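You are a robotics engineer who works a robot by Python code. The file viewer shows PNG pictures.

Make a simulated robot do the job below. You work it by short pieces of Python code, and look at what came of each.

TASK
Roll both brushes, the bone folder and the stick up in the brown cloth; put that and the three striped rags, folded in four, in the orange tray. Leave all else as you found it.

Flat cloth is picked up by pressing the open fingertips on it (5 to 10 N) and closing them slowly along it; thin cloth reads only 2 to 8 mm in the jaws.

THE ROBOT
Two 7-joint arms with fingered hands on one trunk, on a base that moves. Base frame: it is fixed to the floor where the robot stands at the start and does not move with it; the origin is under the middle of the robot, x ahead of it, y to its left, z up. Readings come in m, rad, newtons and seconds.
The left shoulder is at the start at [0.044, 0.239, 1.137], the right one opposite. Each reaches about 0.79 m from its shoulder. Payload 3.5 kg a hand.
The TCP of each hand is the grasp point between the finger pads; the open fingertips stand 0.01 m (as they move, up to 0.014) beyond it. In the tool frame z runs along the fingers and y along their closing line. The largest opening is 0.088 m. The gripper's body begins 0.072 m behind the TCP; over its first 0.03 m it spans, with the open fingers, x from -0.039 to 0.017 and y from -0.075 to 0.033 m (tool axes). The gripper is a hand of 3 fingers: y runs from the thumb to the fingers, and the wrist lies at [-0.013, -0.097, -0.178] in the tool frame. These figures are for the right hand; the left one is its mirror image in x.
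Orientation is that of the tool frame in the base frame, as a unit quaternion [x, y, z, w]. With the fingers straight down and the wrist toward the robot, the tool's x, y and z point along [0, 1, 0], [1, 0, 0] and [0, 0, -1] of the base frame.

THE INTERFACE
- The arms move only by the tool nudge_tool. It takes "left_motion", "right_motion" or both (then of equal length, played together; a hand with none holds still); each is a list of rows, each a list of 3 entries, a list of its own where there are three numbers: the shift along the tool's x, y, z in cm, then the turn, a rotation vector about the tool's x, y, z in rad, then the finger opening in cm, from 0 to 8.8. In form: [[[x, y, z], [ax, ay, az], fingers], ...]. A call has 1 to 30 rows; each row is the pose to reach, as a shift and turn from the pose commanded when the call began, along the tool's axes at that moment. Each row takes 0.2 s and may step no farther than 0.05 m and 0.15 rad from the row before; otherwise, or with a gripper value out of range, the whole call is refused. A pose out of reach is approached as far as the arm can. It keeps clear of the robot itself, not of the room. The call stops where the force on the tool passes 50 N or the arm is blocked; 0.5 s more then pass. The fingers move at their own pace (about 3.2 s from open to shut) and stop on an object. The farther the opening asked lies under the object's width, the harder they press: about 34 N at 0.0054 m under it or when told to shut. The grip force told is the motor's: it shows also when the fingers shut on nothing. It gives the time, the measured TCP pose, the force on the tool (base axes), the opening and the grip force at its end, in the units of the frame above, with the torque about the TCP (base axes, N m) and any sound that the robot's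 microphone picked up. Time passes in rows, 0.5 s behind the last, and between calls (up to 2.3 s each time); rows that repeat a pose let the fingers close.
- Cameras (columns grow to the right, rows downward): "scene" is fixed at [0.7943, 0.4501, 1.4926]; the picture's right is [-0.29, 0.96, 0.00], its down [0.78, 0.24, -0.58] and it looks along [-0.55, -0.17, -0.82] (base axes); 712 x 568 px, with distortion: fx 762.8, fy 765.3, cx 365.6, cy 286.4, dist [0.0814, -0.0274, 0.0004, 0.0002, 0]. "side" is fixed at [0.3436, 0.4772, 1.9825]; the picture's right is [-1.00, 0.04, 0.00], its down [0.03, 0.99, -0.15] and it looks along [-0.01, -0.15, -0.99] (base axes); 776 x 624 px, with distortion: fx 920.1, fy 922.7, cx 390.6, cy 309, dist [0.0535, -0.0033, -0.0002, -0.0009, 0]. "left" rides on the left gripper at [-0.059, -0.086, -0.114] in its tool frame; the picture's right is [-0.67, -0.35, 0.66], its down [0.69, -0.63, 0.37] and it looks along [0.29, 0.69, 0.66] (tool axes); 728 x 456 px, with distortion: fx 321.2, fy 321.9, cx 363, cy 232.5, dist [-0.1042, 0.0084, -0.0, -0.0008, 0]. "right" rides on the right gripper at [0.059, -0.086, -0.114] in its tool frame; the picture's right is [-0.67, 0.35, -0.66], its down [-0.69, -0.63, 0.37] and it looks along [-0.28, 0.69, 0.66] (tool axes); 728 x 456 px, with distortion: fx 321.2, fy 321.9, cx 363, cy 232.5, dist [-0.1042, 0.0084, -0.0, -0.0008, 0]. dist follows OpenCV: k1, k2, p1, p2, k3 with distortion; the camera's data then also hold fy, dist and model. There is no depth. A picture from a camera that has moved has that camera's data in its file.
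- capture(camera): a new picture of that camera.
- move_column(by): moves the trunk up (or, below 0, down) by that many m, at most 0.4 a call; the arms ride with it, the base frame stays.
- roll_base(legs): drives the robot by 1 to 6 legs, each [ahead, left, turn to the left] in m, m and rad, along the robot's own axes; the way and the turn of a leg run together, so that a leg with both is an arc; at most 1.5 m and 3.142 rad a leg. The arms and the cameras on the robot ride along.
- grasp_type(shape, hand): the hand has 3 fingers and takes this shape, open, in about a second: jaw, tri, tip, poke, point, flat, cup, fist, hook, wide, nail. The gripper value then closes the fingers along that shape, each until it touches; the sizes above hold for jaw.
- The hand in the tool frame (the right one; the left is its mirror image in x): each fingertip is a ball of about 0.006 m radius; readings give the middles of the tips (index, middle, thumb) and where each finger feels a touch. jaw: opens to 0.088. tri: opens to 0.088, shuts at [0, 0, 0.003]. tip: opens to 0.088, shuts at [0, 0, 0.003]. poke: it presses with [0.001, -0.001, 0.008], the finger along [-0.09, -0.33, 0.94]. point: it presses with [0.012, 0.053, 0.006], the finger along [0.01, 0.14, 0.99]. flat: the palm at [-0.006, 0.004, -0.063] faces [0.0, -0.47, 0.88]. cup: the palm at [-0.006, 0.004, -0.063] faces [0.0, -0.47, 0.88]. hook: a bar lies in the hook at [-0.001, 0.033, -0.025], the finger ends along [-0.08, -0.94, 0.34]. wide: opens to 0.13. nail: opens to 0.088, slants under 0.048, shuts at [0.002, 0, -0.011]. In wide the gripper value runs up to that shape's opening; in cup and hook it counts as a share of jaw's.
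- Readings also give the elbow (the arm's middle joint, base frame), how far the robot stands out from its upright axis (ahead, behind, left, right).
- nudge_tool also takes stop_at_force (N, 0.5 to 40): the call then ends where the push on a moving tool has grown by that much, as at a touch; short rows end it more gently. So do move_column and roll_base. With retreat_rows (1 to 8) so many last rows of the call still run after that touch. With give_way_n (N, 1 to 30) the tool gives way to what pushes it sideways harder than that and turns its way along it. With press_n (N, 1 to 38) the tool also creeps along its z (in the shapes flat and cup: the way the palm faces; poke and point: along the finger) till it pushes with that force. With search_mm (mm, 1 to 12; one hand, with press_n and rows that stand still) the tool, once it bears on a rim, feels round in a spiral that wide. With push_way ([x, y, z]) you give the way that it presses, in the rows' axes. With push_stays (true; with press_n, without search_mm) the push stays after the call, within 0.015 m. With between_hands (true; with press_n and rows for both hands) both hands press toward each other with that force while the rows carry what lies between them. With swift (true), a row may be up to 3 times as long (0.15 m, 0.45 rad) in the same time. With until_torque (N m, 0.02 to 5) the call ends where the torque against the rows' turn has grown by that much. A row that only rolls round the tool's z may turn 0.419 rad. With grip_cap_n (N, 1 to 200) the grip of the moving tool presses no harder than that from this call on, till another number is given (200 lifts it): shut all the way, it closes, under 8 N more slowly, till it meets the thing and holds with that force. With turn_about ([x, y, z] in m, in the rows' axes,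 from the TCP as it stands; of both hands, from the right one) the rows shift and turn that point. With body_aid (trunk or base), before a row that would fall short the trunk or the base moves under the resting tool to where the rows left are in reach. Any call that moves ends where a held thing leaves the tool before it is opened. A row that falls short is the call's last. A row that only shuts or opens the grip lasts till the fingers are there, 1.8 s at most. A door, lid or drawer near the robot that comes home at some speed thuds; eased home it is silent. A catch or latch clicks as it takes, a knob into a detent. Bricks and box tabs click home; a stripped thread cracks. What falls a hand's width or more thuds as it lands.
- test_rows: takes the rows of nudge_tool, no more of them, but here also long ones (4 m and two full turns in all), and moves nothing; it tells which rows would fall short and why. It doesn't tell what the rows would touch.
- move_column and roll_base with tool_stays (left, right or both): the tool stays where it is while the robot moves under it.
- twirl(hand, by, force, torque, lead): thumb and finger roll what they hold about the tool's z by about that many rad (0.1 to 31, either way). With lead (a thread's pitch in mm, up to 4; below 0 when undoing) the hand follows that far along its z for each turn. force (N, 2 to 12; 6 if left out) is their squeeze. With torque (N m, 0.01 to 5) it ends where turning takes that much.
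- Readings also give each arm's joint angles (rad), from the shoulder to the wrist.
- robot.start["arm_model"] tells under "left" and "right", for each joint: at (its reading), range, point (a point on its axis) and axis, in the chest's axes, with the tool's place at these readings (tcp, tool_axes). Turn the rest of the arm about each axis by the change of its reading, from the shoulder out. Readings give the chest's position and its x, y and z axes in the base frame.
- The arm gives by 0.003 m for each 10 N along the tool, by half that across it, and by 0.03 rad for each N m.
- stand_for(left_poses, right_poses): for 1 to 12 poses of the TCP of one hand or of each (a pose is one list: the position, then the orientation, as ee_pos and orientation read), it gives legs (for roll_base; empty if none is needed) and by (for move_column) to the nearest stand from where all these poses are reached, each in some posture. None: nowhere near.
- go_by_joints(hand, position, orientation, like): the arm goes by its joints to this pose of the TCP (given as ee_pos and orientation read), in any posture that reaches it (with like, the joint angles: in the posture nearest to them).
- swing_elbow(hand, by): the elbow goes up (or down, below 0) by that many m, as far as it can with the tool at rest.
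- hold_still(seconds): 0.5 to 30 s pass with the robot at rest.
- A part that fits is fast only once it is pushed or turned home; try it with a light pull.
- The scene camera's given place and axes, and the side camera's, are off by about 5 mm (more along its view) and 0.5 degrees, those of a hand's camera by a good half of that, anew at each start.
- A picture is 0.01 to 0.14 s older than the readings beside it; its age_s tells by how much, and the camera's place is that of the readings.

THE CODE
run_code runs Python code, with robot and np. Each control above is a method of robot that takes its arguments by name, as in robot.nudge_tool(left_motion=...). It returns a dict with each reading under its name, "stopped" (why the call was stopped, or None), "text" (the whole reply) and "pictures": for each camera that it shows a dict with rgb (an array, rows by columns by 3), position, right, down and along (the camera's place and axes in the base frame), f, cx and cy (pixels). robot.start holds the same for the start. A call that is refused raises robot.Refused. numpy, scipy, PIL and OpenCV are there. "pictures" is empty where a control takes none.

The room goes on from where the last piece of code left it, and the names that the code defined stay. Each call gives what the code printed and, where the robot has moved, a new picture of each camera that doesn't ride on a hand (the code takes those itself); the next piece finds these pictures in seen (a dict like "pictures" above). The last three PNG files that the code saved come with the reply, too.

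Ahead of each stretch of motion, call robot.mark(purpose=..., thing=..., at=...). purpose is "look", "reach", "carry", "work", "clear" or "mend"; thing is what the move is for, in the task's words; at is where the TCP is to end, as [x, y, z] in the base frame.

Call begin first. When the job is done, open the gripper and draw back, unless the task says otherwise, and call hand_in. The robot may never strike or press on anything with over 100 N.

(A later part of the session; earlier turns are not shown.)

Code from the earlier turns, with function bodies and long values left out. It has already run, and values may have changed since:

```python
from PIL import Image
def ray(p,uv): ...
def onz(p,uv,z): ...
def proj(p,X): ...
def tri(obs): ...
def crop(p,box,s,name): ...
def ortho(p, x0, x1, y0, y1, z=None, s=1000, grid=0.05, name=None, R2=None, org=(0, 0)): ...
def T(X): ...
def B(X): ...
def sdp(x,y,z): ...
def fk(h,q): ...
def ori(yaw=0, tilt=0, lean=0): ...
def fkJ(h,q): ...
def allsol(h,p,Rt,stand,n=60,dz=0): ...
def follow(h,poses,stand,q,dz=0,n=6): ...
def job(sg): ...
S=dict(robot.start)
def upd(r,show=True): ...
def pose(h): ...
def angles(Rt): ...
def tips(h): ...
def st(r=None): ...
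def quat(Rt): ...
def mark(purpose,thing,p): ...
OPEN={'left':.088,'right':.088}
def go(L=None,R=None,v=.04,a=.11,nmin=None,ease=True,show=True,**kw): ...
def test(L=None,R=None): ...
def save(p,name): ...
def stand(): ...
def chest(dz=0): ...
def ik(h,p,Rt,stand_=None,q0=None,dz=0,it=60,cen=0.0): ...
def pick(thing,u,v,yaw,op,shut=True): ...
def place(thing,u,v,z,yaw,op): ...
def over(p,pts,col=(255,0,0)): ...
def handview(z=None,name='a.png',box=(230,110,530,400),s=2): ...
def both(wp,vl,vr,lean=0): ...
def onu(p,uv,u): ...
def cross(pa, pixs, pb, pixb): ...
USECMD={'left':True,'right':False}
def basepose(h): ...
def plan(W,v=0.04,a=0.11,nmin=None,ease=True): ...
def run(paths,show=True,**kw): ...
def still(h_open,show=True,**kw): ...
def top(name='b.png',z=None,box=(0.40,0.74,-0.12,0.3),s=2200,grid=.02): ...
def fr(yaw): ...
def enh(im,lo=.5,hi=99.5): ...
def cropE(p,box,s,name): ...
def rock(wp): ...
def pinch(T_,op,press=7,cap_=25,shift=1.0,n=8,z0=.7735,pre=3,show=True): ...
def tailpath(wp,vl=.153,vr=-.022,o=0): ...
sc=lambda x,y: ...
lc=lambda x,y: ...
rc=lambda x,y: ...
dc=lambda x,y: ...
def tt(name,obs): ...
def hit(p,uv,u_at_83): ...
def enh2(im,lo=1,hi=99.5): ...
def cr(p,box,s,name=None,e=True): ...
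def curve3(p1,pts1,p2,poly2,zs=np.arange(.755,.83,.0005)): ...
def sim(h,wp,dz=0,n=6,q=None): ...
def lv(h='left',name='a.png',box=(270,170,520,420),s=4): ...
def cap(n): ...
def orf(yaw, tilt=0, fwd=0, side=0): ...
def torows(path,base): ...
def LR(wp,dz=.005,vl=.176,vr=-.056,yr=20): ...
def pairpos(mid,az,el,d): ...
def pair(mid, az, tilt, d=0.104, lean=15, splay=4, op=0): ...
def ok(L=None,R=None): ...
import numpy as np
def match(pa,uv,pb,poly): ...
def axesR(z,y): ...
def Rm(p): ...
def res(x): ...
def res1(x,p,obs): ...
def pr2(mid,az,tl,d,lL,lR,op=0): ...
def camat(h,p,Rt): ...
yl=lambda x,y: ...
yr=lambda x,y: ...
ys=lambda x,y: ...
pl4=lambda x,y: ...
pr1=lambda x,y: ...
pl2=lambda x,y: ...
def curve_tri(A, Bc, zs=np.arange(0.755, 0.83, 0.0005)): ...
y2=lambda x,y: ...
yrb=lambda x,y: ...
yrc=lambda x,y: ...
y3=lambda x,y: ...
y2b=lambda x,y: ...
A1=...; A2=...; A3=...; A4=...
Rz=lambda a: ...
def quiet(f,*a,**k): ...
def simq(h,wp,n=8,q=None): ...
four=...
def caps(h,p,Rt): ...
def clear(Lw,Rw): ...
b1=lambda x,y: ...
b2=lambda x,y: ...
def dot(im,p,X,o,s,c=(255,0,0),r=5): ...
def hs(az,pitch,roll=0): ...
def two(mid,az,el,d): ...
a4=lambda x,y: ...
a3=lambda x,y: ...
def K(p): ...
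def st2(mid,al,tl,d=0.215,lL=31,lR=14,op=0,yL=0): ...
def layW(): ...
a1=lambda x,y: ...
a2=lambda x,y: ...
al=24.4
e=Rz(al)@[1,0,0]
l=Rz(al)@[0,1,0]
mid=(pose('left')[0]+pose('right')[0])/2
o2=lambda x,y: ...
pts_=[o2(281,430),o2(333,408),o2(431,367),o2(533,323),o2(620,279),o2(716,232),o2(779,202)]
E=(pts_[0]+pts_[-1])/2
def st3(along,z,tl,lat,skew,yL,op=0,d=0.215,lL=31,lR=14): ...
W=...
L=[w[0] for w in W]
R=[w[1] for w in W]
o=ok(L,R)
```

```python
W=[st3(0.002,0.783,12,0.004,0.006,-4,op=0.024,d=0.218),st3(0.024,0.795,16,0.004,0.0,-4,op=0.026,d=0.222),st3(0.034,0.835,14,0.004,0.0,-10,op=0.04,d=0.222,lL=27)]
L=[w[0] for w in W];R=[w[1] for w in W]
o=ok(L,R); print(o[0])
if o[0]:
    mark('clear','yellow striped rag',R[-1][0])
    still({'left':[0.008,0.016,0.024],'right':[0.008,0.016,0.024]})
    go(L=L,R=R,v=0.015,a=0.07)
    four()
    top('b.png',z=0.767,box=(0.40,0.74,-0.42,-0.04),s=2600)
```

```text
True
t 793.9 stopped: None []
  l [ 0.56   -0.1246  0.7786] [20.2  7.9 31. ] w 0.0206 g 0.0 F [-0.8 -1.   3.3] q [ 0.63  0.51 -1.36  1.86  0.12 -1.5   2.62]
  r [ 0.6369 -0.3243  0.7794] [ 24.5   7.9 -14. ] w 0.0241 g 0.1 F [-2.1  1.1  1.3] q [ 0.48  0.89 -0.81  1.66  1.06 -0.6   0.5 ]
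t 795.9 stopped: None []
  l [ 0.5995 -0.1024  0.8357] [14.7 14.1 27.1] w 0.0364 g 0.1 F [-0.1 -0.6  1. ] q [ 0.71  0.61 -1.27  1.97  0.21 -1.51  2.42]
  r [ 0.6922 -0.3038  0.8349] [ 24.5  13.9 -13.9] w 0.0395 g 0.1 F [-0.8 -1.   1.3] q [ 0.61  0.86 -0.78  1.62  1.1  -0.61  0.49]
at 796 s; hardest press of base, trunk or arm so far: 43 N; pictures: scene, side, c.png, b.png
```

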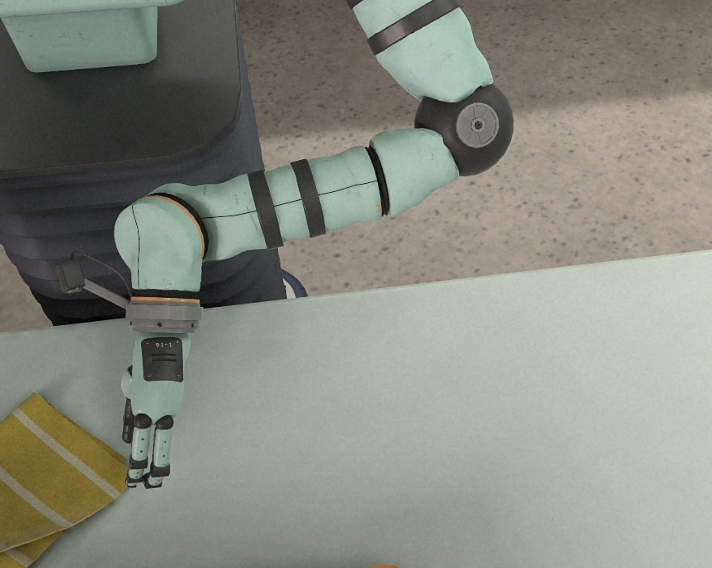

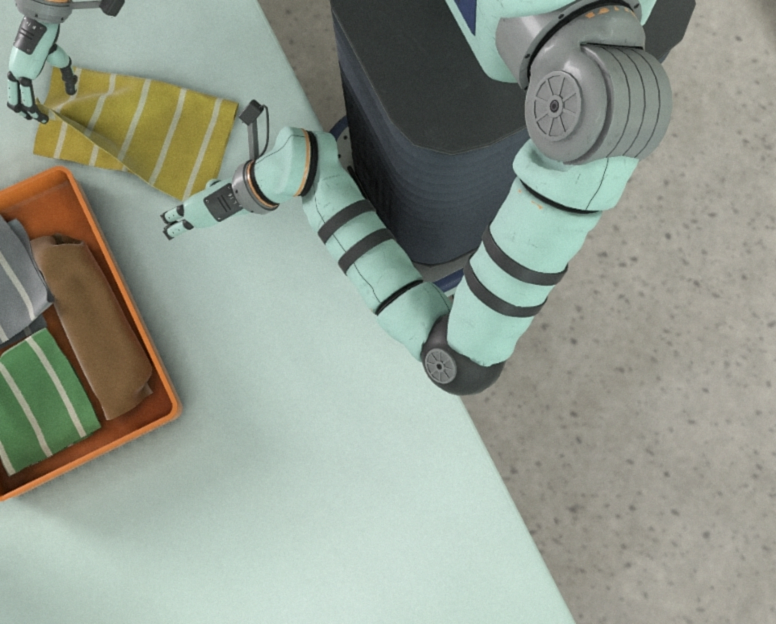

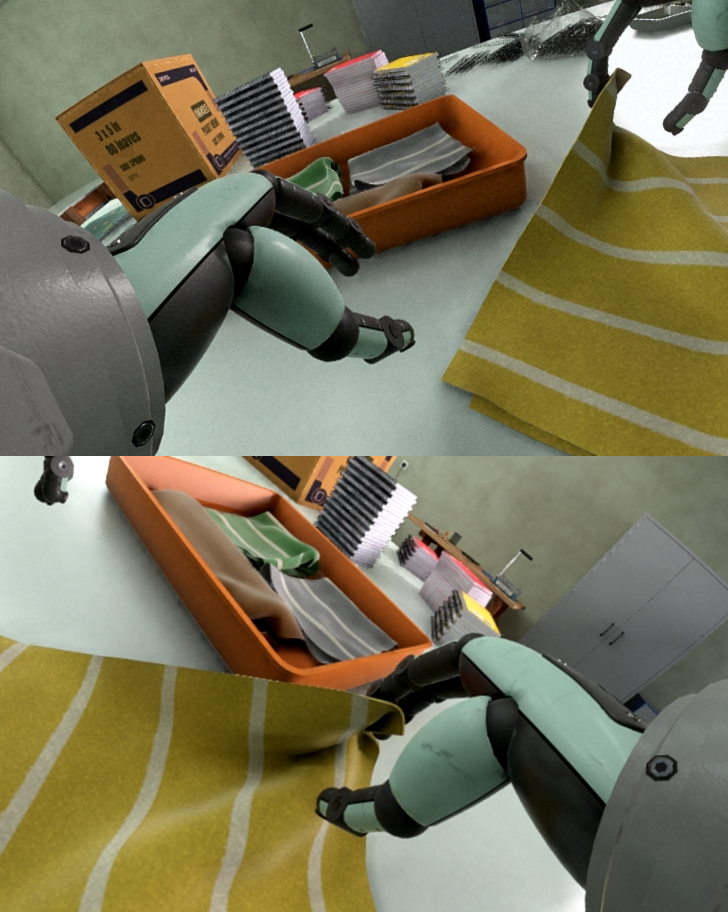

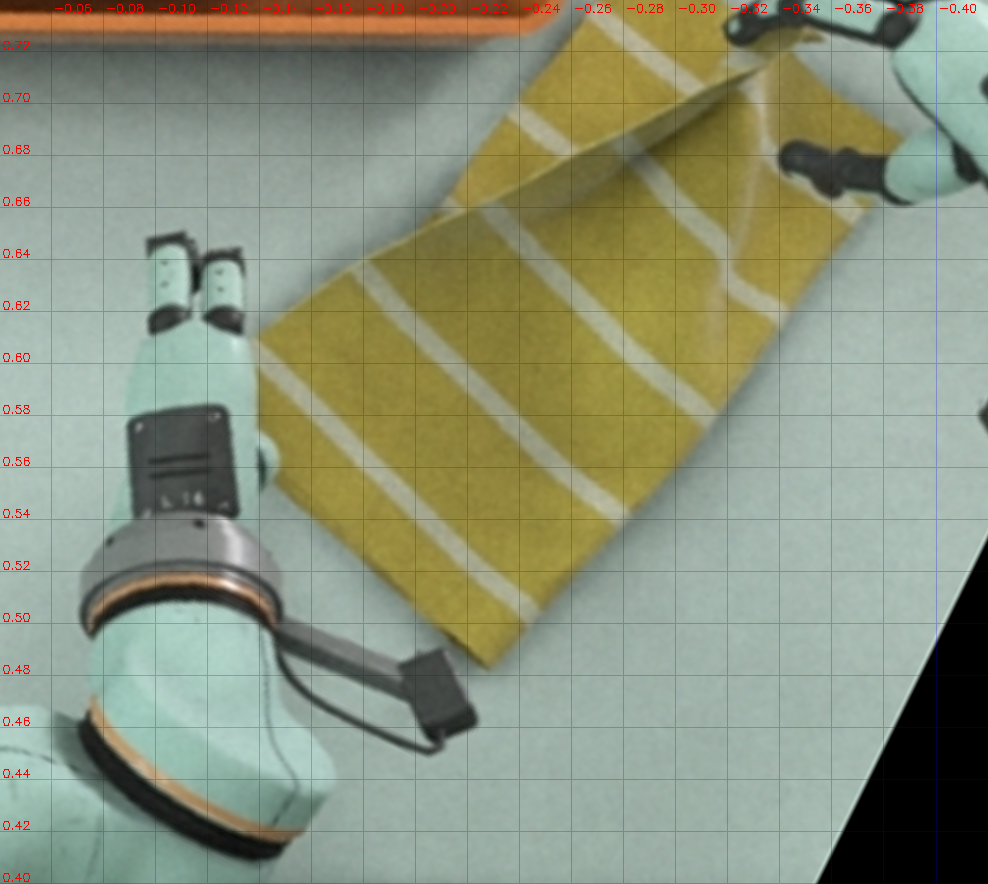

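```python
cr(A2,(310,180,470,330),6.5,'a.png')
cr(A1,(550,20,710,180),6.5,'b.png')
cr(A4,(0,50,130,180),8,'c.png')
print(S['right_fingertips'],tips('right'))
print({k:v for k,v in S.items() if 'right' in k and k not in('right_fingertips',)})
```

```text
[[0.006, 0.0264, 0.0037], [-0.0092, 0.0263, 0.0027], [-0.0009, -0.0264, 0.0017]] [[ 0.7132 -0.2868  0.8391]
 [ 0.7199 -0.3003  0.8365]
 [ 0.6695 -0.3147  0.8268]]
{'right_ee_pos': [0.7558, 0.0143, 0.8349], 'right_orientation': [0.329, 0.929, 0.154, -0.071], 'right_contact_force': [-0.3, -1.2, 1.3], 'right_ft_torque': [0.11, 0.0, -0.09], 'right_gripper_width': 0.0395, 'right_finger_force': 0.1, 'right_shape': 'jaw', 'right_joint angles': [0.606, 0.86, -0.784, 1.618, 1.1, -0.607, 0.49], 'right_elbow': [0.564, -0.368, 1.031], 'right_mean force': [-2.51, 0.36, 1.48], "right joints allow a turn about the tool's z of": [2.618, 0.0], 'right_touch': [None, [-0.0079, 0.0524, 0.0081], None], 'stopped in row 6 (right hand)': 'the held thing left the tool; the commanded pose is now the measured one', 'stopped in row 10 (right hand)': 'the held thing left the tool; the commanded pose is now the measured one', 'the right forearm leant on something, up to 73 N': ''}
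at 796 s; hardest press of base, trunk or arm so far: 43 N; pictures: a.png, b.png, c.png
```

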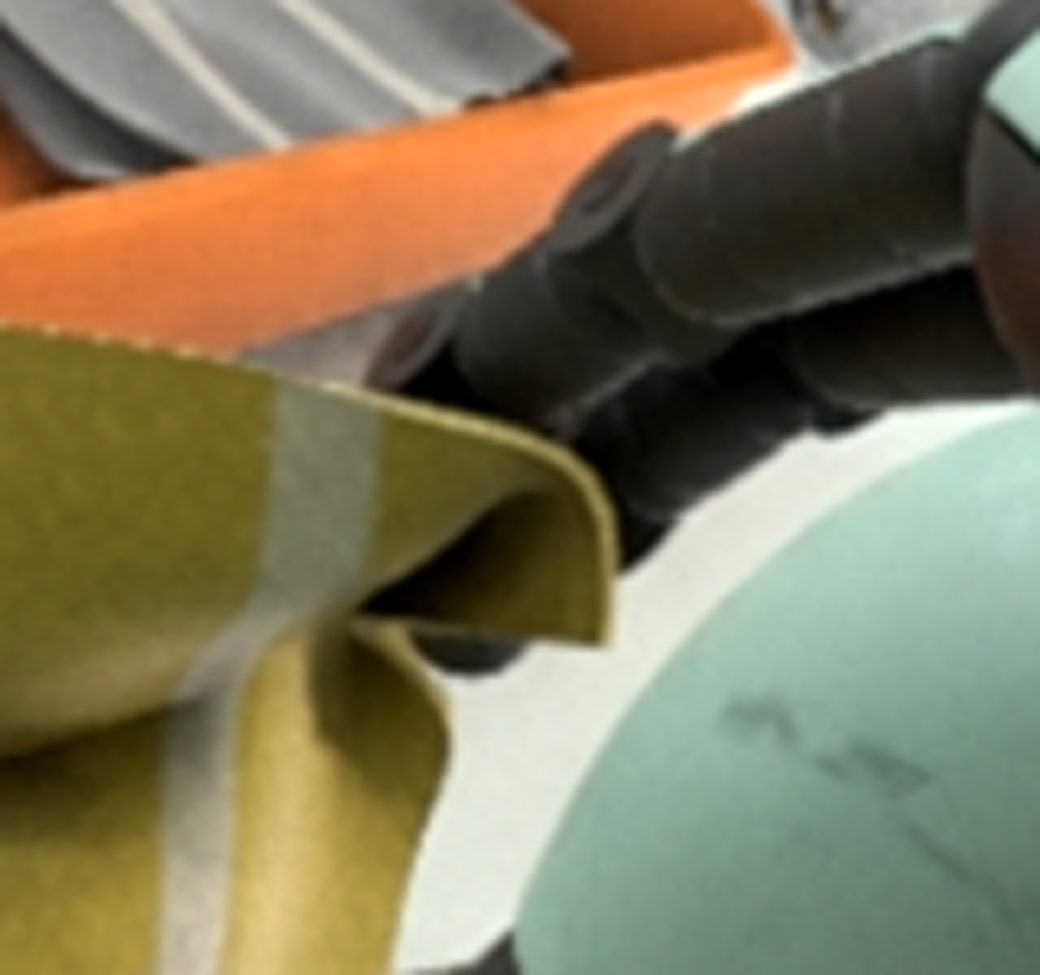

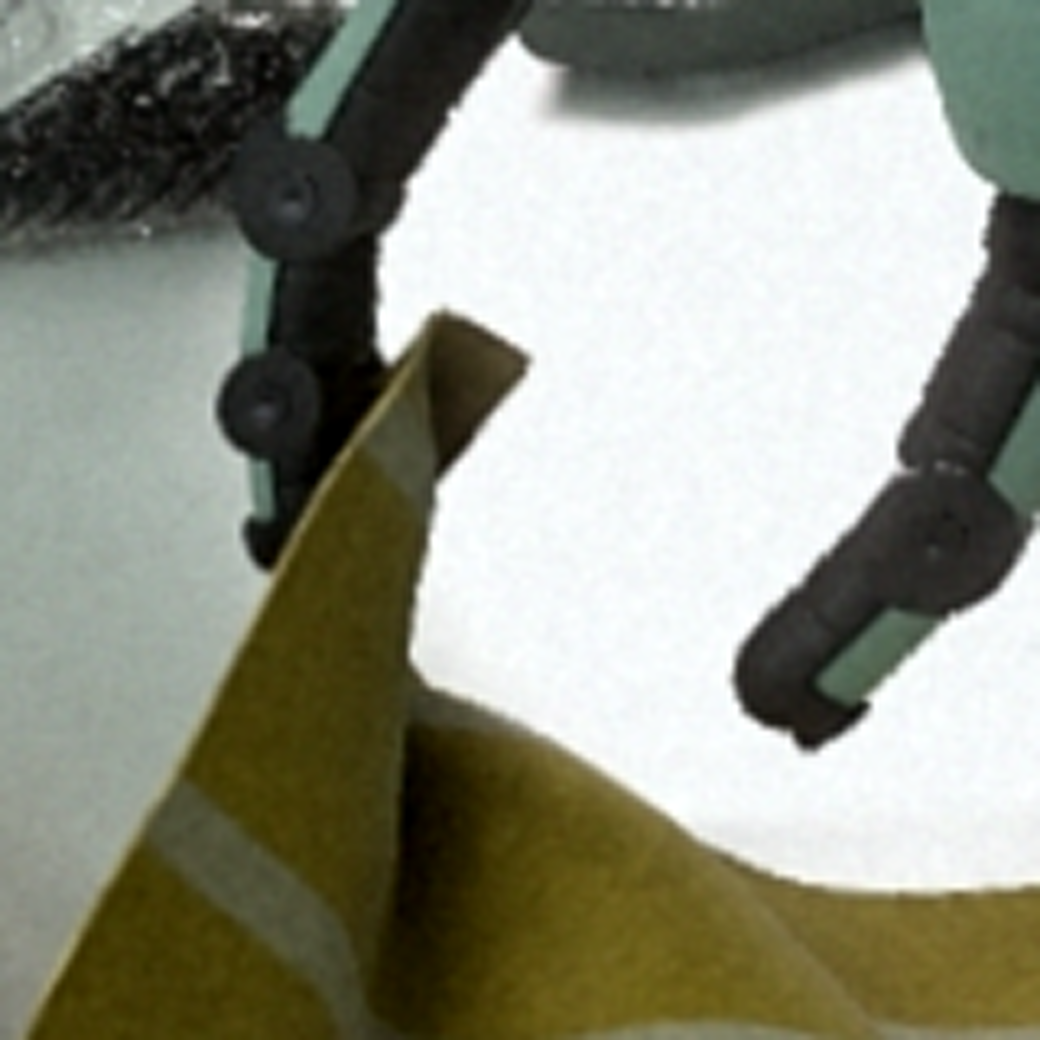

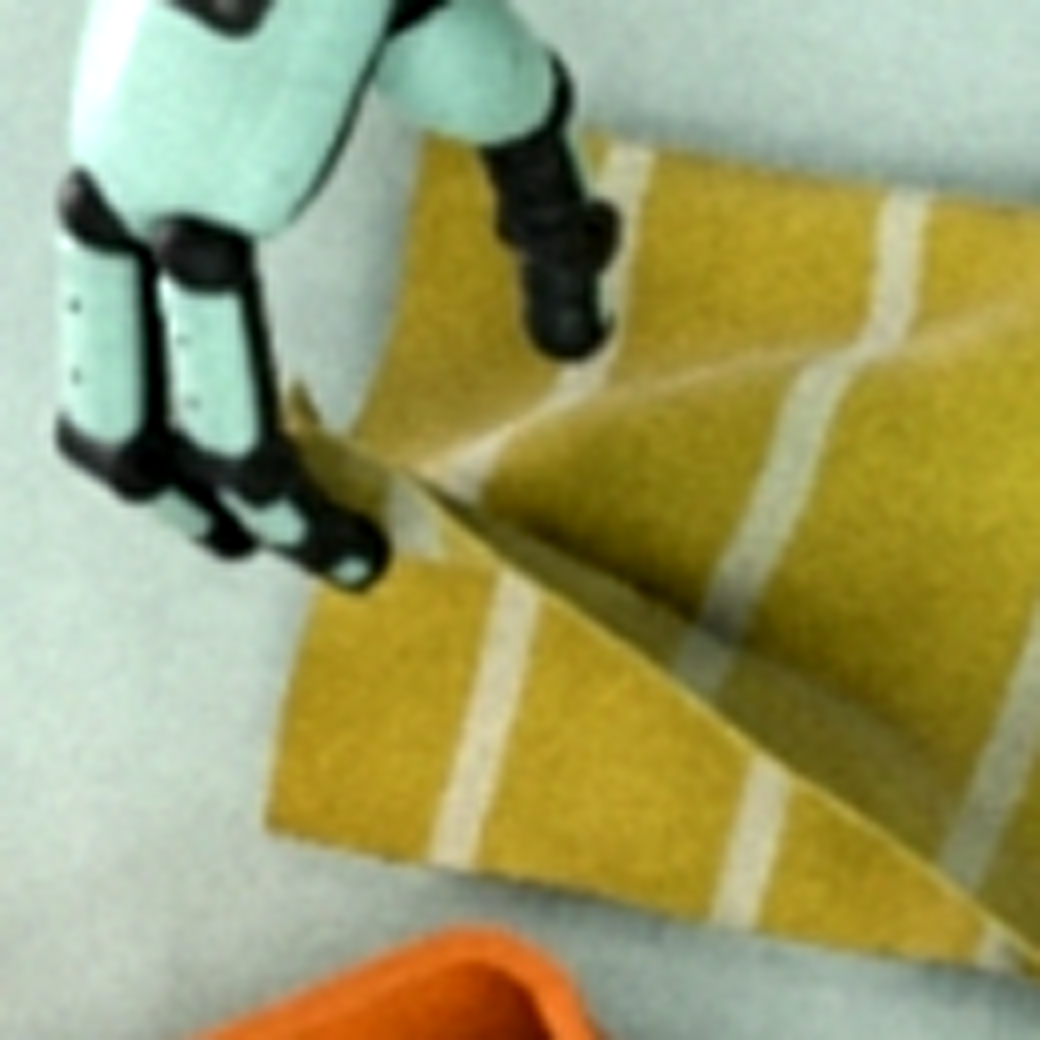

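```python
top('b.png',z=0.764,box=(0.46,0.82,-0.44,-0.08),s=2800)
a4=lambda x,y:(A4,(x/8-.44,50+y/8-.44))
for n,uv in [('low corner',(266,828)),('low edge',(330,560)),('s5',(452,865)),('s4',(732,925)),('fold corner',(425,130)),('long',(395,330))]: print(n,T(onz(*a4(*uv),0.764)).round(4))
tt('corner',[(A2,(310+607/6.5-.42,180+645/6.5-.42)),(A1,(550+530/6.5-.42,20+360/6.5-.42)),a4(295,380)])
tt('gather',[(A2,(310+360/6.5-.42,180+610/6.5-.42)),a4(400,480)])
print([T(onz(A3,uv,0.765)).round(4) for uv in [(36,392),(128,490),(128,460)]])
print([T(onz(A1,uv,z)).round(4) for uv,z in [((443,380),0.766),((470,407),0.763)]])
```

```text
low corner [ 0.7617 -0.2886  0.764 ]
low edge [ 0.7329 -0.3271  0.764 ]
s5 [ 0.7365 -0.2688  0.764 ]
s4 [ 0.6987 -0.2383  0.764 ]
fold corner [ 0.6871 -0.3901  0.764 ]
long [ 0.7063 -0.3596  0.764 ]
corner [ 0.7101 -0.3108  0.8524] [array([-0.6,  0.1]), array([ 2.2, -1.2]), array([-0.2,  1.1])]
gather [ 0.7036 -0.2961  0.8416] [array([-1.7, -0.2]), array([-0.6, -0.4])]
[array([ 0.4812, -0.2224,  0.765 ]), array([ 0.6025, -0.1231,  0.765 ]), array([ 0.5715, -0.1246,  0.765 ])]
[array([ 0.5874, -0.1171,  0.766 ]), array([ 0.5702, -0.1273,  0.763 ])]
at 796 s; hardest press of base, trunk or arm so far: 43 N; pictures: b.png
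```

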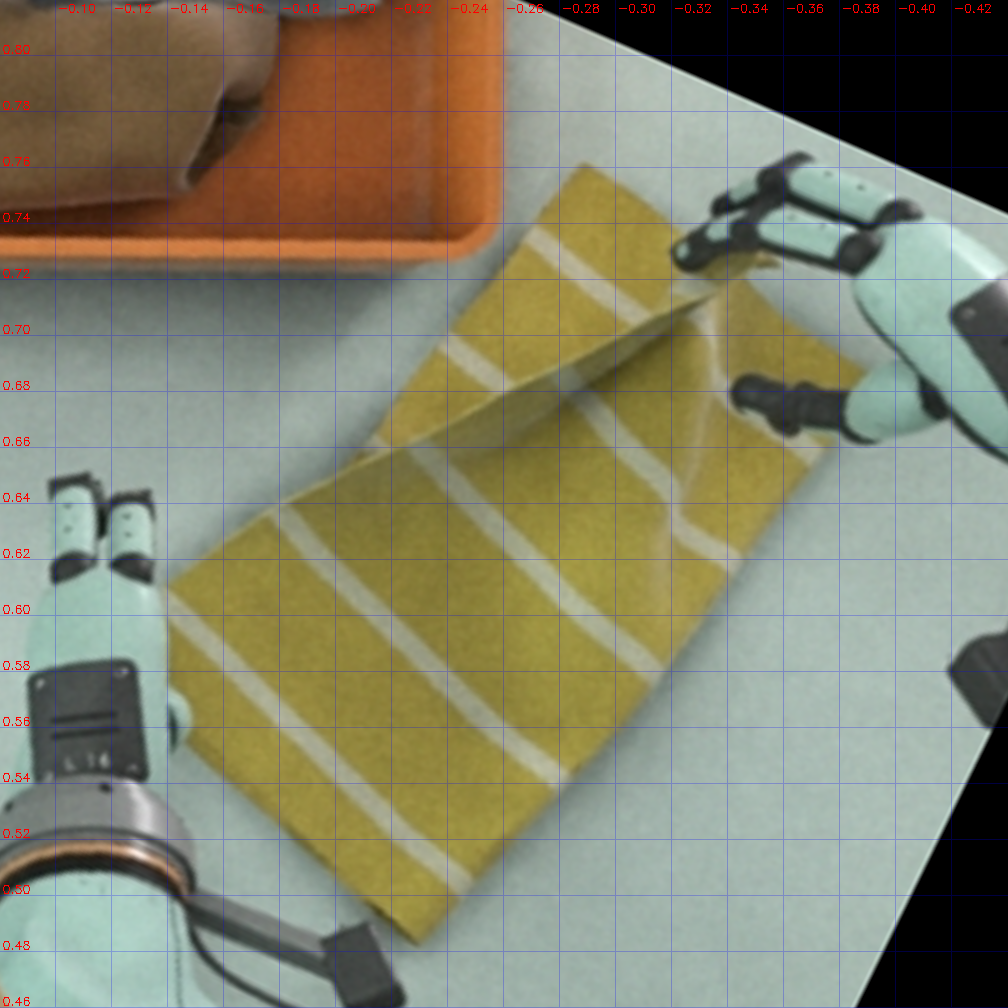

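```python
Rp=ori(36,11,-12)
R=[((0.713,-0.312,0.812),ori(32,12,-13),0.04),((0.7225,-0.314,0.7815),Rp,0.04)]
o=ok(R=R); print(o)
if o[0]:
    mark('mend','yellow striped rag',R[-1][0])
    go(R=R,v=0.015,a=0.06)
    print(tips('right'))
    four()
    top('b.png',z=0.766,box=(0.46,0.82,-0.44,-0.08),s=2800)
```

```text
(True, 'every row is in reach\nright fingertips at the last pose, as now bent (base frame): [[0.795, 0.043, 0.785], [0.808, 0.037, 0.782], [0.775, -0.004, 0.775]]')
t 797.7 stopped: None []
  l [ 0.5996 -0.1024  0.8356] [14.7 14.1 27.1] w 0.0364 g 0.1 F [-0.1 -0.7  0.9] q [ 0.71  0.61 -1.27  1.97  0.21 -1.5   2.43]
  r [ 0.7224 -0.3142  0.7817] [ 35.8  11.3 -12.3] w 0.0395 g 0.1 F [ 0.2 -0.2  2.6] q [ 0.75  0.74 -0.9   1.19  1.79 -0.58 -0.35]
[[ 0.7406 -0.2948  0.7848]
 [ 0.749  -0.3054  0.7824]
 [ 0.702  -0.3296  0.7747]]
at 798 s; hardest press of base, trunk or arm so far: 43 N; pictures: scene, side, c.png, b.png
```

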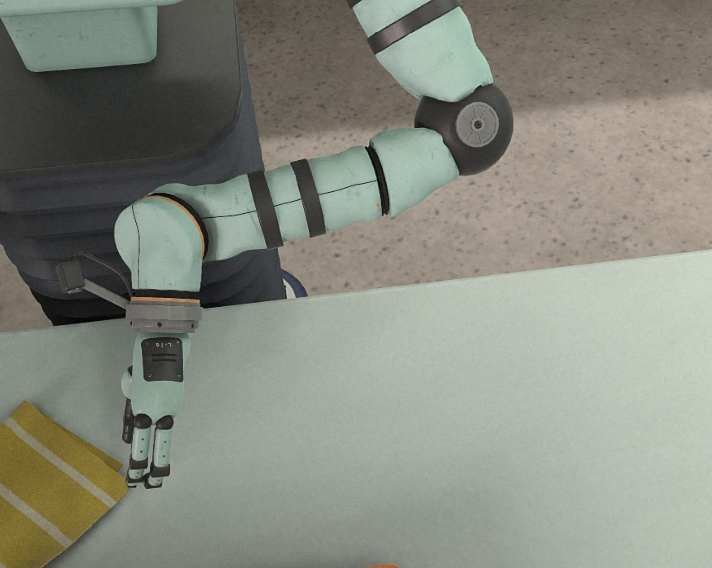

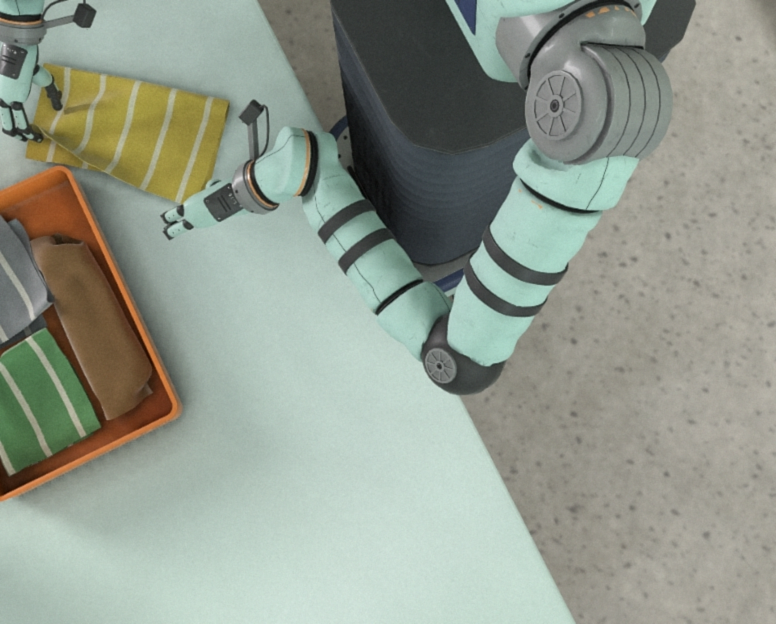

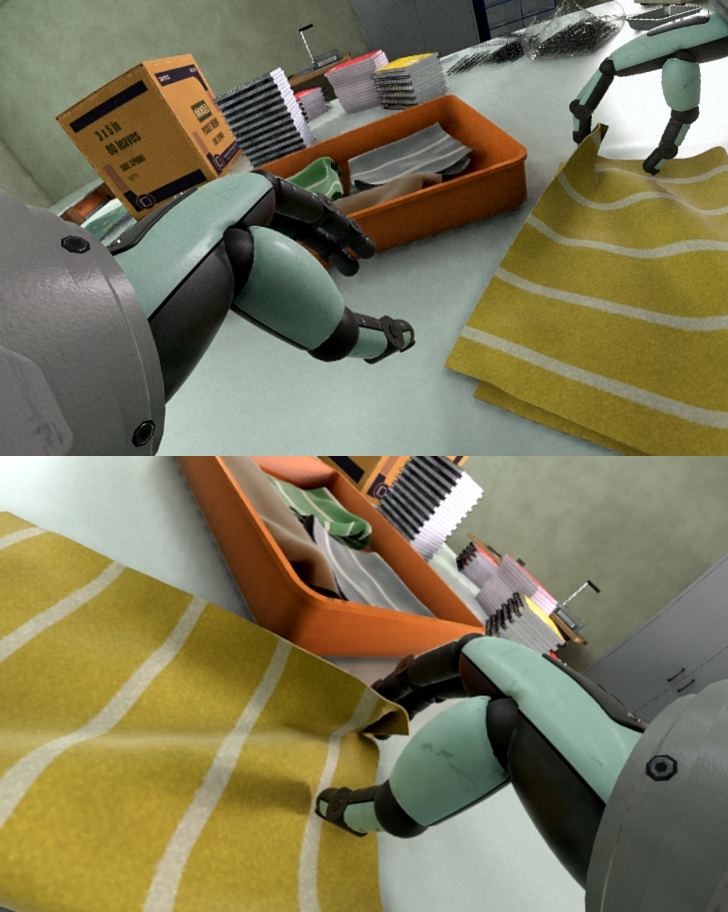

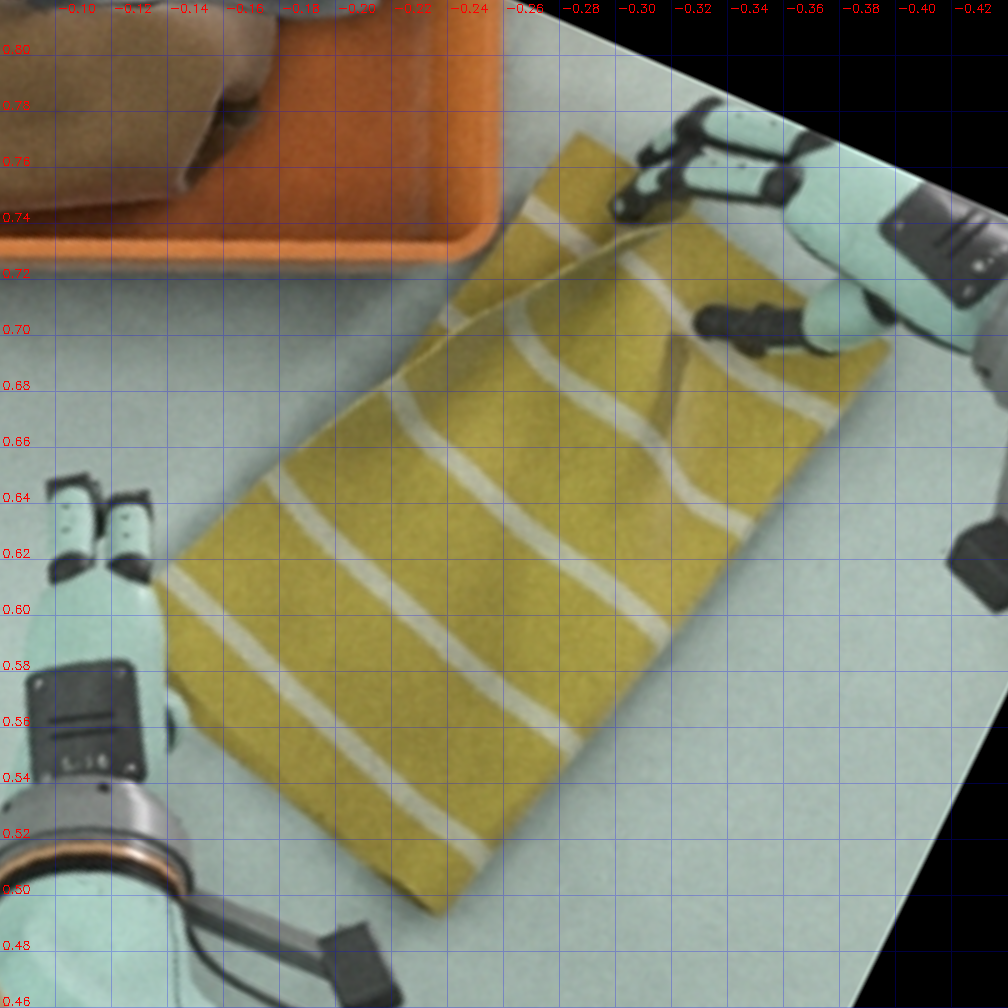

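```python
mark('mend','yellow striped rag',(0.735,-0.305,0.781))
rows=[[[0,0,0],[0,0,0],4.0]]*3+[[[0,0.25*i,0],[0,0,0],4.0+0.5*i] for i in range(1,7)]+[[[0,1.5,0],[0,0,0],7.0]]*2
r=robot.nudge_tool(right_motion=rows,press_n=6); upd(r); OPEN['right']=0.07; USECMD['right']=False
print(tips('right'))
four()
cr(A2,(250,160,470,400),4.4,'a.png')
top('b.png',z=0.766,box=(0.46,0.82,-0.44,-0.08),s=2800);
```

```text
t 800.6 stopped: None []
  l [ 0.5998 -0.1024  0.8352] [14.7 14.1 27.1] w 0.0364 g 0.1 F [-0.6 -1.   1. ] q [ 0.71  0.61 -1.27  1.97  0.21 -1.5   2.43]
  r [ 0.7347 -0.3026  0.7756] [ 35.8  11.1 -12.3] w 0.0304 g 8.0 F [-2.6 -1.4  1.5] q [ 0.78  0.68 -0.9   1.1   1.8  -0.6  -0.38]
[[ 0.7488 -0.2853  0.7759]
 [ 0.764  -0.2915  0.7769]
 [ 0.7227 -0.3095  0.7699]]
at 802 s; hardest press of base, trunk or arm so far: 43 N; pictures: scene, side, c.png, a.png, b.png
```

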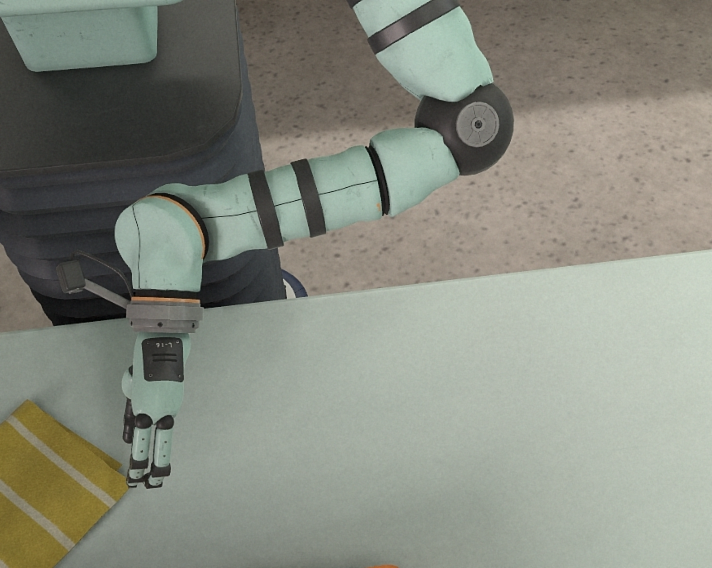

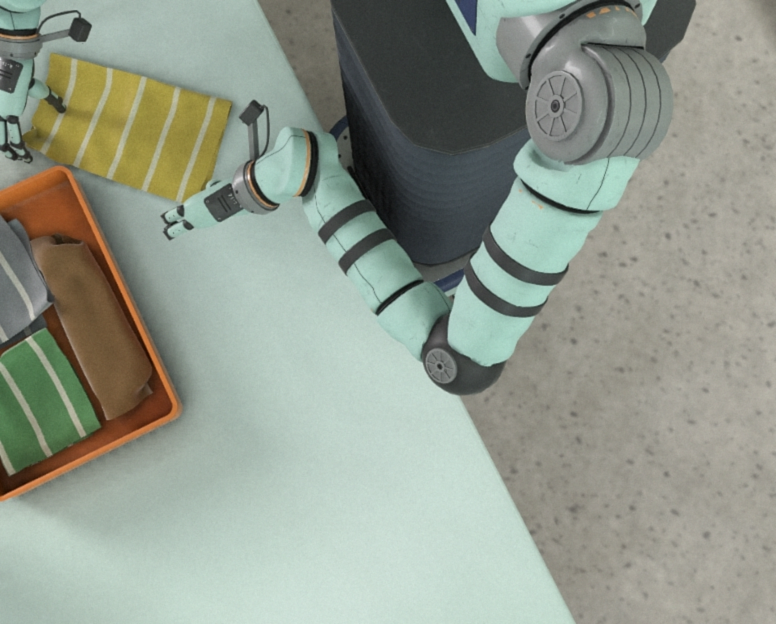

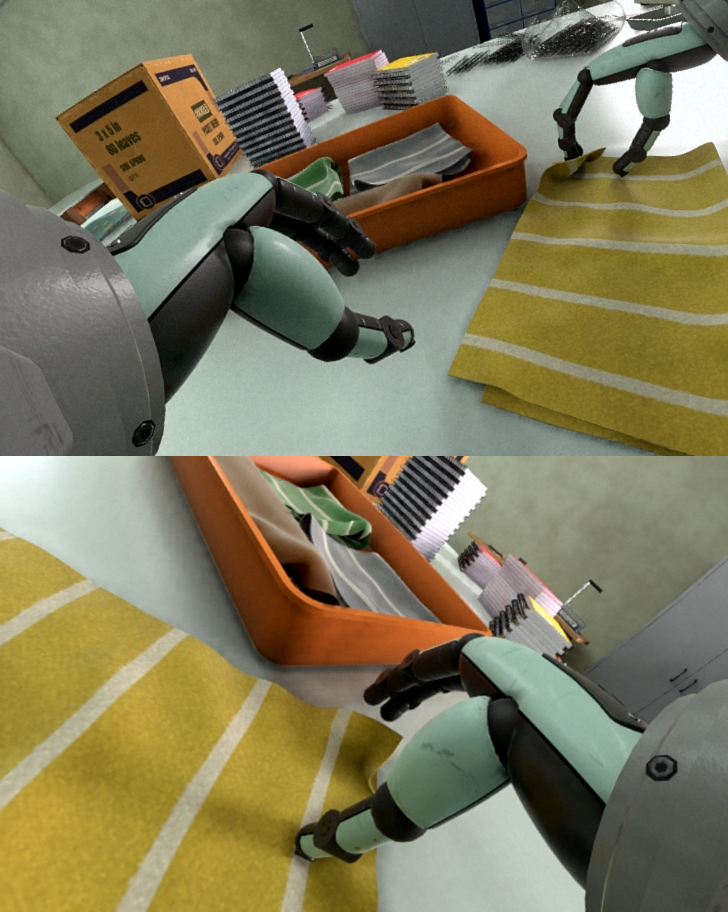

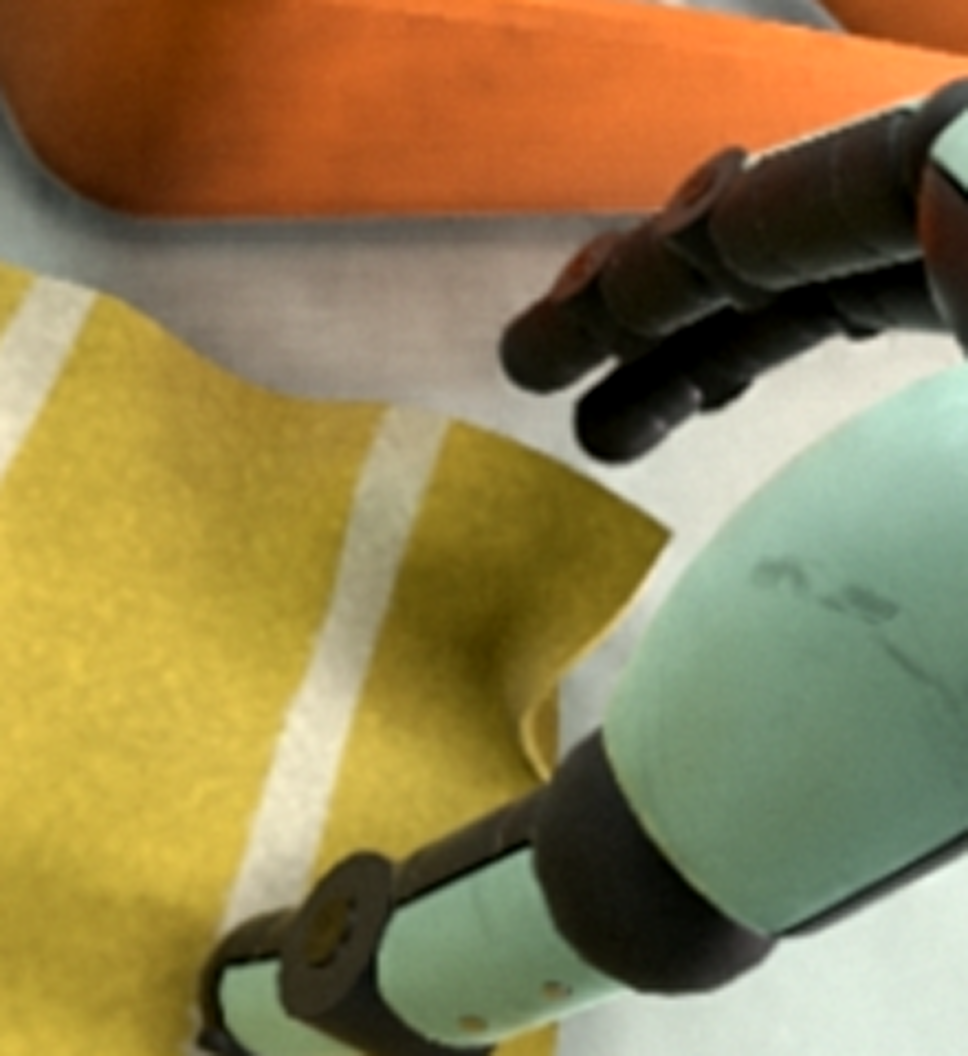

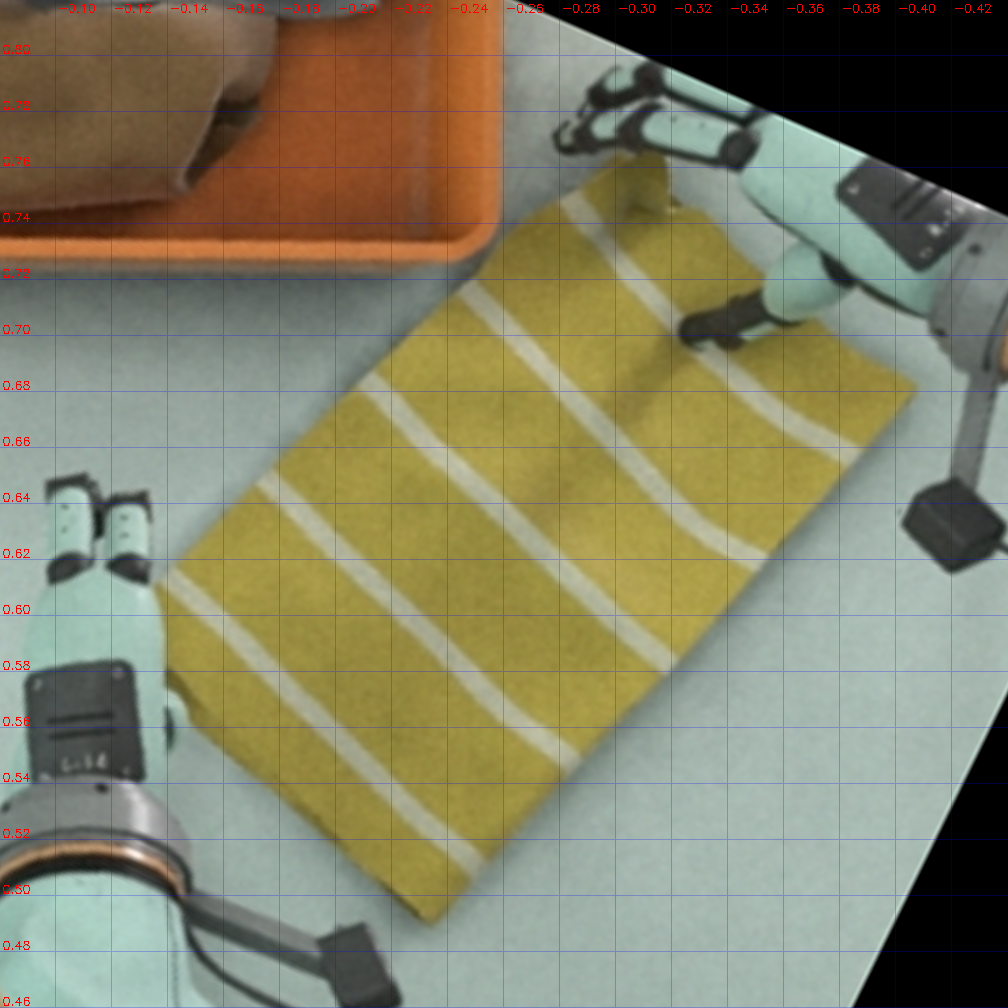

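```python
az=-43; c=np.array([0.634,-0.2645,0]); ll=Rz(az)@[0,1,0]; c2=c-0.006*ll
Wp=pair(c2+[0,0,0.815],az,2,d=0.095,lean=17,op=0.066)
L=[((0.61,-0.115,0.84),ori(6,12,25),0.05),((0.645,-0.18,0.845),ori(-22,7,20),0.066),Wp[0]]
R=[((0.73,-0.309,0.803),ori(32,10,-13),0.066),((0.665,-0.325,0.84),ori(-4,6,-16),0.066),Wp[1]]
Wd=pair(c2+[0,0,0.776],az,2,d=0.095,lean=17,op=0.066)
sim('left',L+[Wd[0]]);sim('right',R+[Wd[1]]); o=ok(L+[Wd[0]],R+[Wd[1]]); print(o)
Pn=plan({'left':L,'right':R},0.03,0.1); print([float(clear(a,b)[0]) for a,b in zip(Pn['left'],Pn['right'])])
if o[0]:
    mark('reach','yellow striped rag',Wd[1][0])
    go(L=L,R=R,v=0.03,a=0.1)
    four()
    top('b.png',z=0.766,box=(0.46,0.82,-0.44,-0.08),s=2800)
    print(T(S['right_elbow']),T(S['left_elbow']))
```

```text
l [ 0.61  -0.115  0.84 ] [ 6. 12. 25.] [ 0.69  0.6  -1.16  1.93  0.28 -1.31  2.13] 0.0 [0.39 0.23 1.  ]
l [ 0.645 -0.18   0.845] [-22.   7.  20.] [ 1.04  0.55 -1.31  1.62  0.68 -0.83  1.54] 0.0 [0.46 0.19 1.06]
l [ 0.662 -0.234  0.815] [-47.   2.  17.] [ 1.34  0.31 -1.64  1.1   1.69 -0.43  0.38] 0.0 [0.5  0.1  1.11]
l [ 0.662 -0.234  0.776] [-47.   2.  17.] [ 1.19  0.23 -1.49  0.94  1.69 -0.48  0.2 ] 0.0 [0.48 0.09 1.07]
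r [ 0.73  -0.309  0.803] [ 32.  10. -13.] [ 0.79  0.76 -0.93  1.24  1.63 -0.59 -0.08] 0.0 [ 0.41 -0.54  1.04]
r [ 0.665 -0.325  0.84 ] [ -4.   6. -16.] [ 0.48  0.81 -0.68  1.85  0.69 -1.11  1.4 ] 0.0 [ 0.33 -0.57  1.01]
r [ 0.598 -0.304  0.815] [-39.   2. -17.] [ 0.22  0.39 -0.56  1.99  0.34 -1.79  2.01] 0.0 [ 0.26 -0.47  0.92]
r [ 0.598 -0.304  0.776] [-39.   2. -17.] [ 0.18  0.35 -0.57  1.88  0.21 -1.62  1.96] 0.0 [ 0.25 -0.46  0.91]
(True, 'every row is in reach\nleft fingertips at the last pose, as now bent (base frame): [[0.721, 0.05, 0.774], [0.726, 0.062, 0.77], [0.675, 0.074, 0.772]]\nright fingertips at the last pose, as now bent (base frame): [[0.71, -0.03, 0.776], [0.708, -0.044, 0.772], [0.627, -0.015, 0.772]]')
[0.203, 0.197, 0.187, 0.173, 0.155, 0.136, 0.118, 0.101, 0.087, 0.072, 0.056, 0.042, 0.03, 0.022, 0.017, 0.015]
t 806.0 stopped: None []
  l [ 0.6614 -0.2342  0.8151] [-46.9   1.9  16.9] w 0.0683 g 0.2 F [-0.5 -0.1  2.2] q [ 1.74  0.11 -2.41  1.1   1.18  0.22  1.32]
  r [ 0.5971 -0.3045  0.8146] [-38.6   2.2 -17.2] w 0.0668 g 0.0 F [-0.1  0.5  2. ] q [ 0.24  0.45 -0.61  2.01  0.38 -1.8   2.08]
[ 0.2693 -0.4856  0.928 ] [0.5045 0.0193 1.199 ]
at 806 s; hardest press of base, trunk or arm so far: 43 N; pictures: scene, side, c.png, b.png
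```

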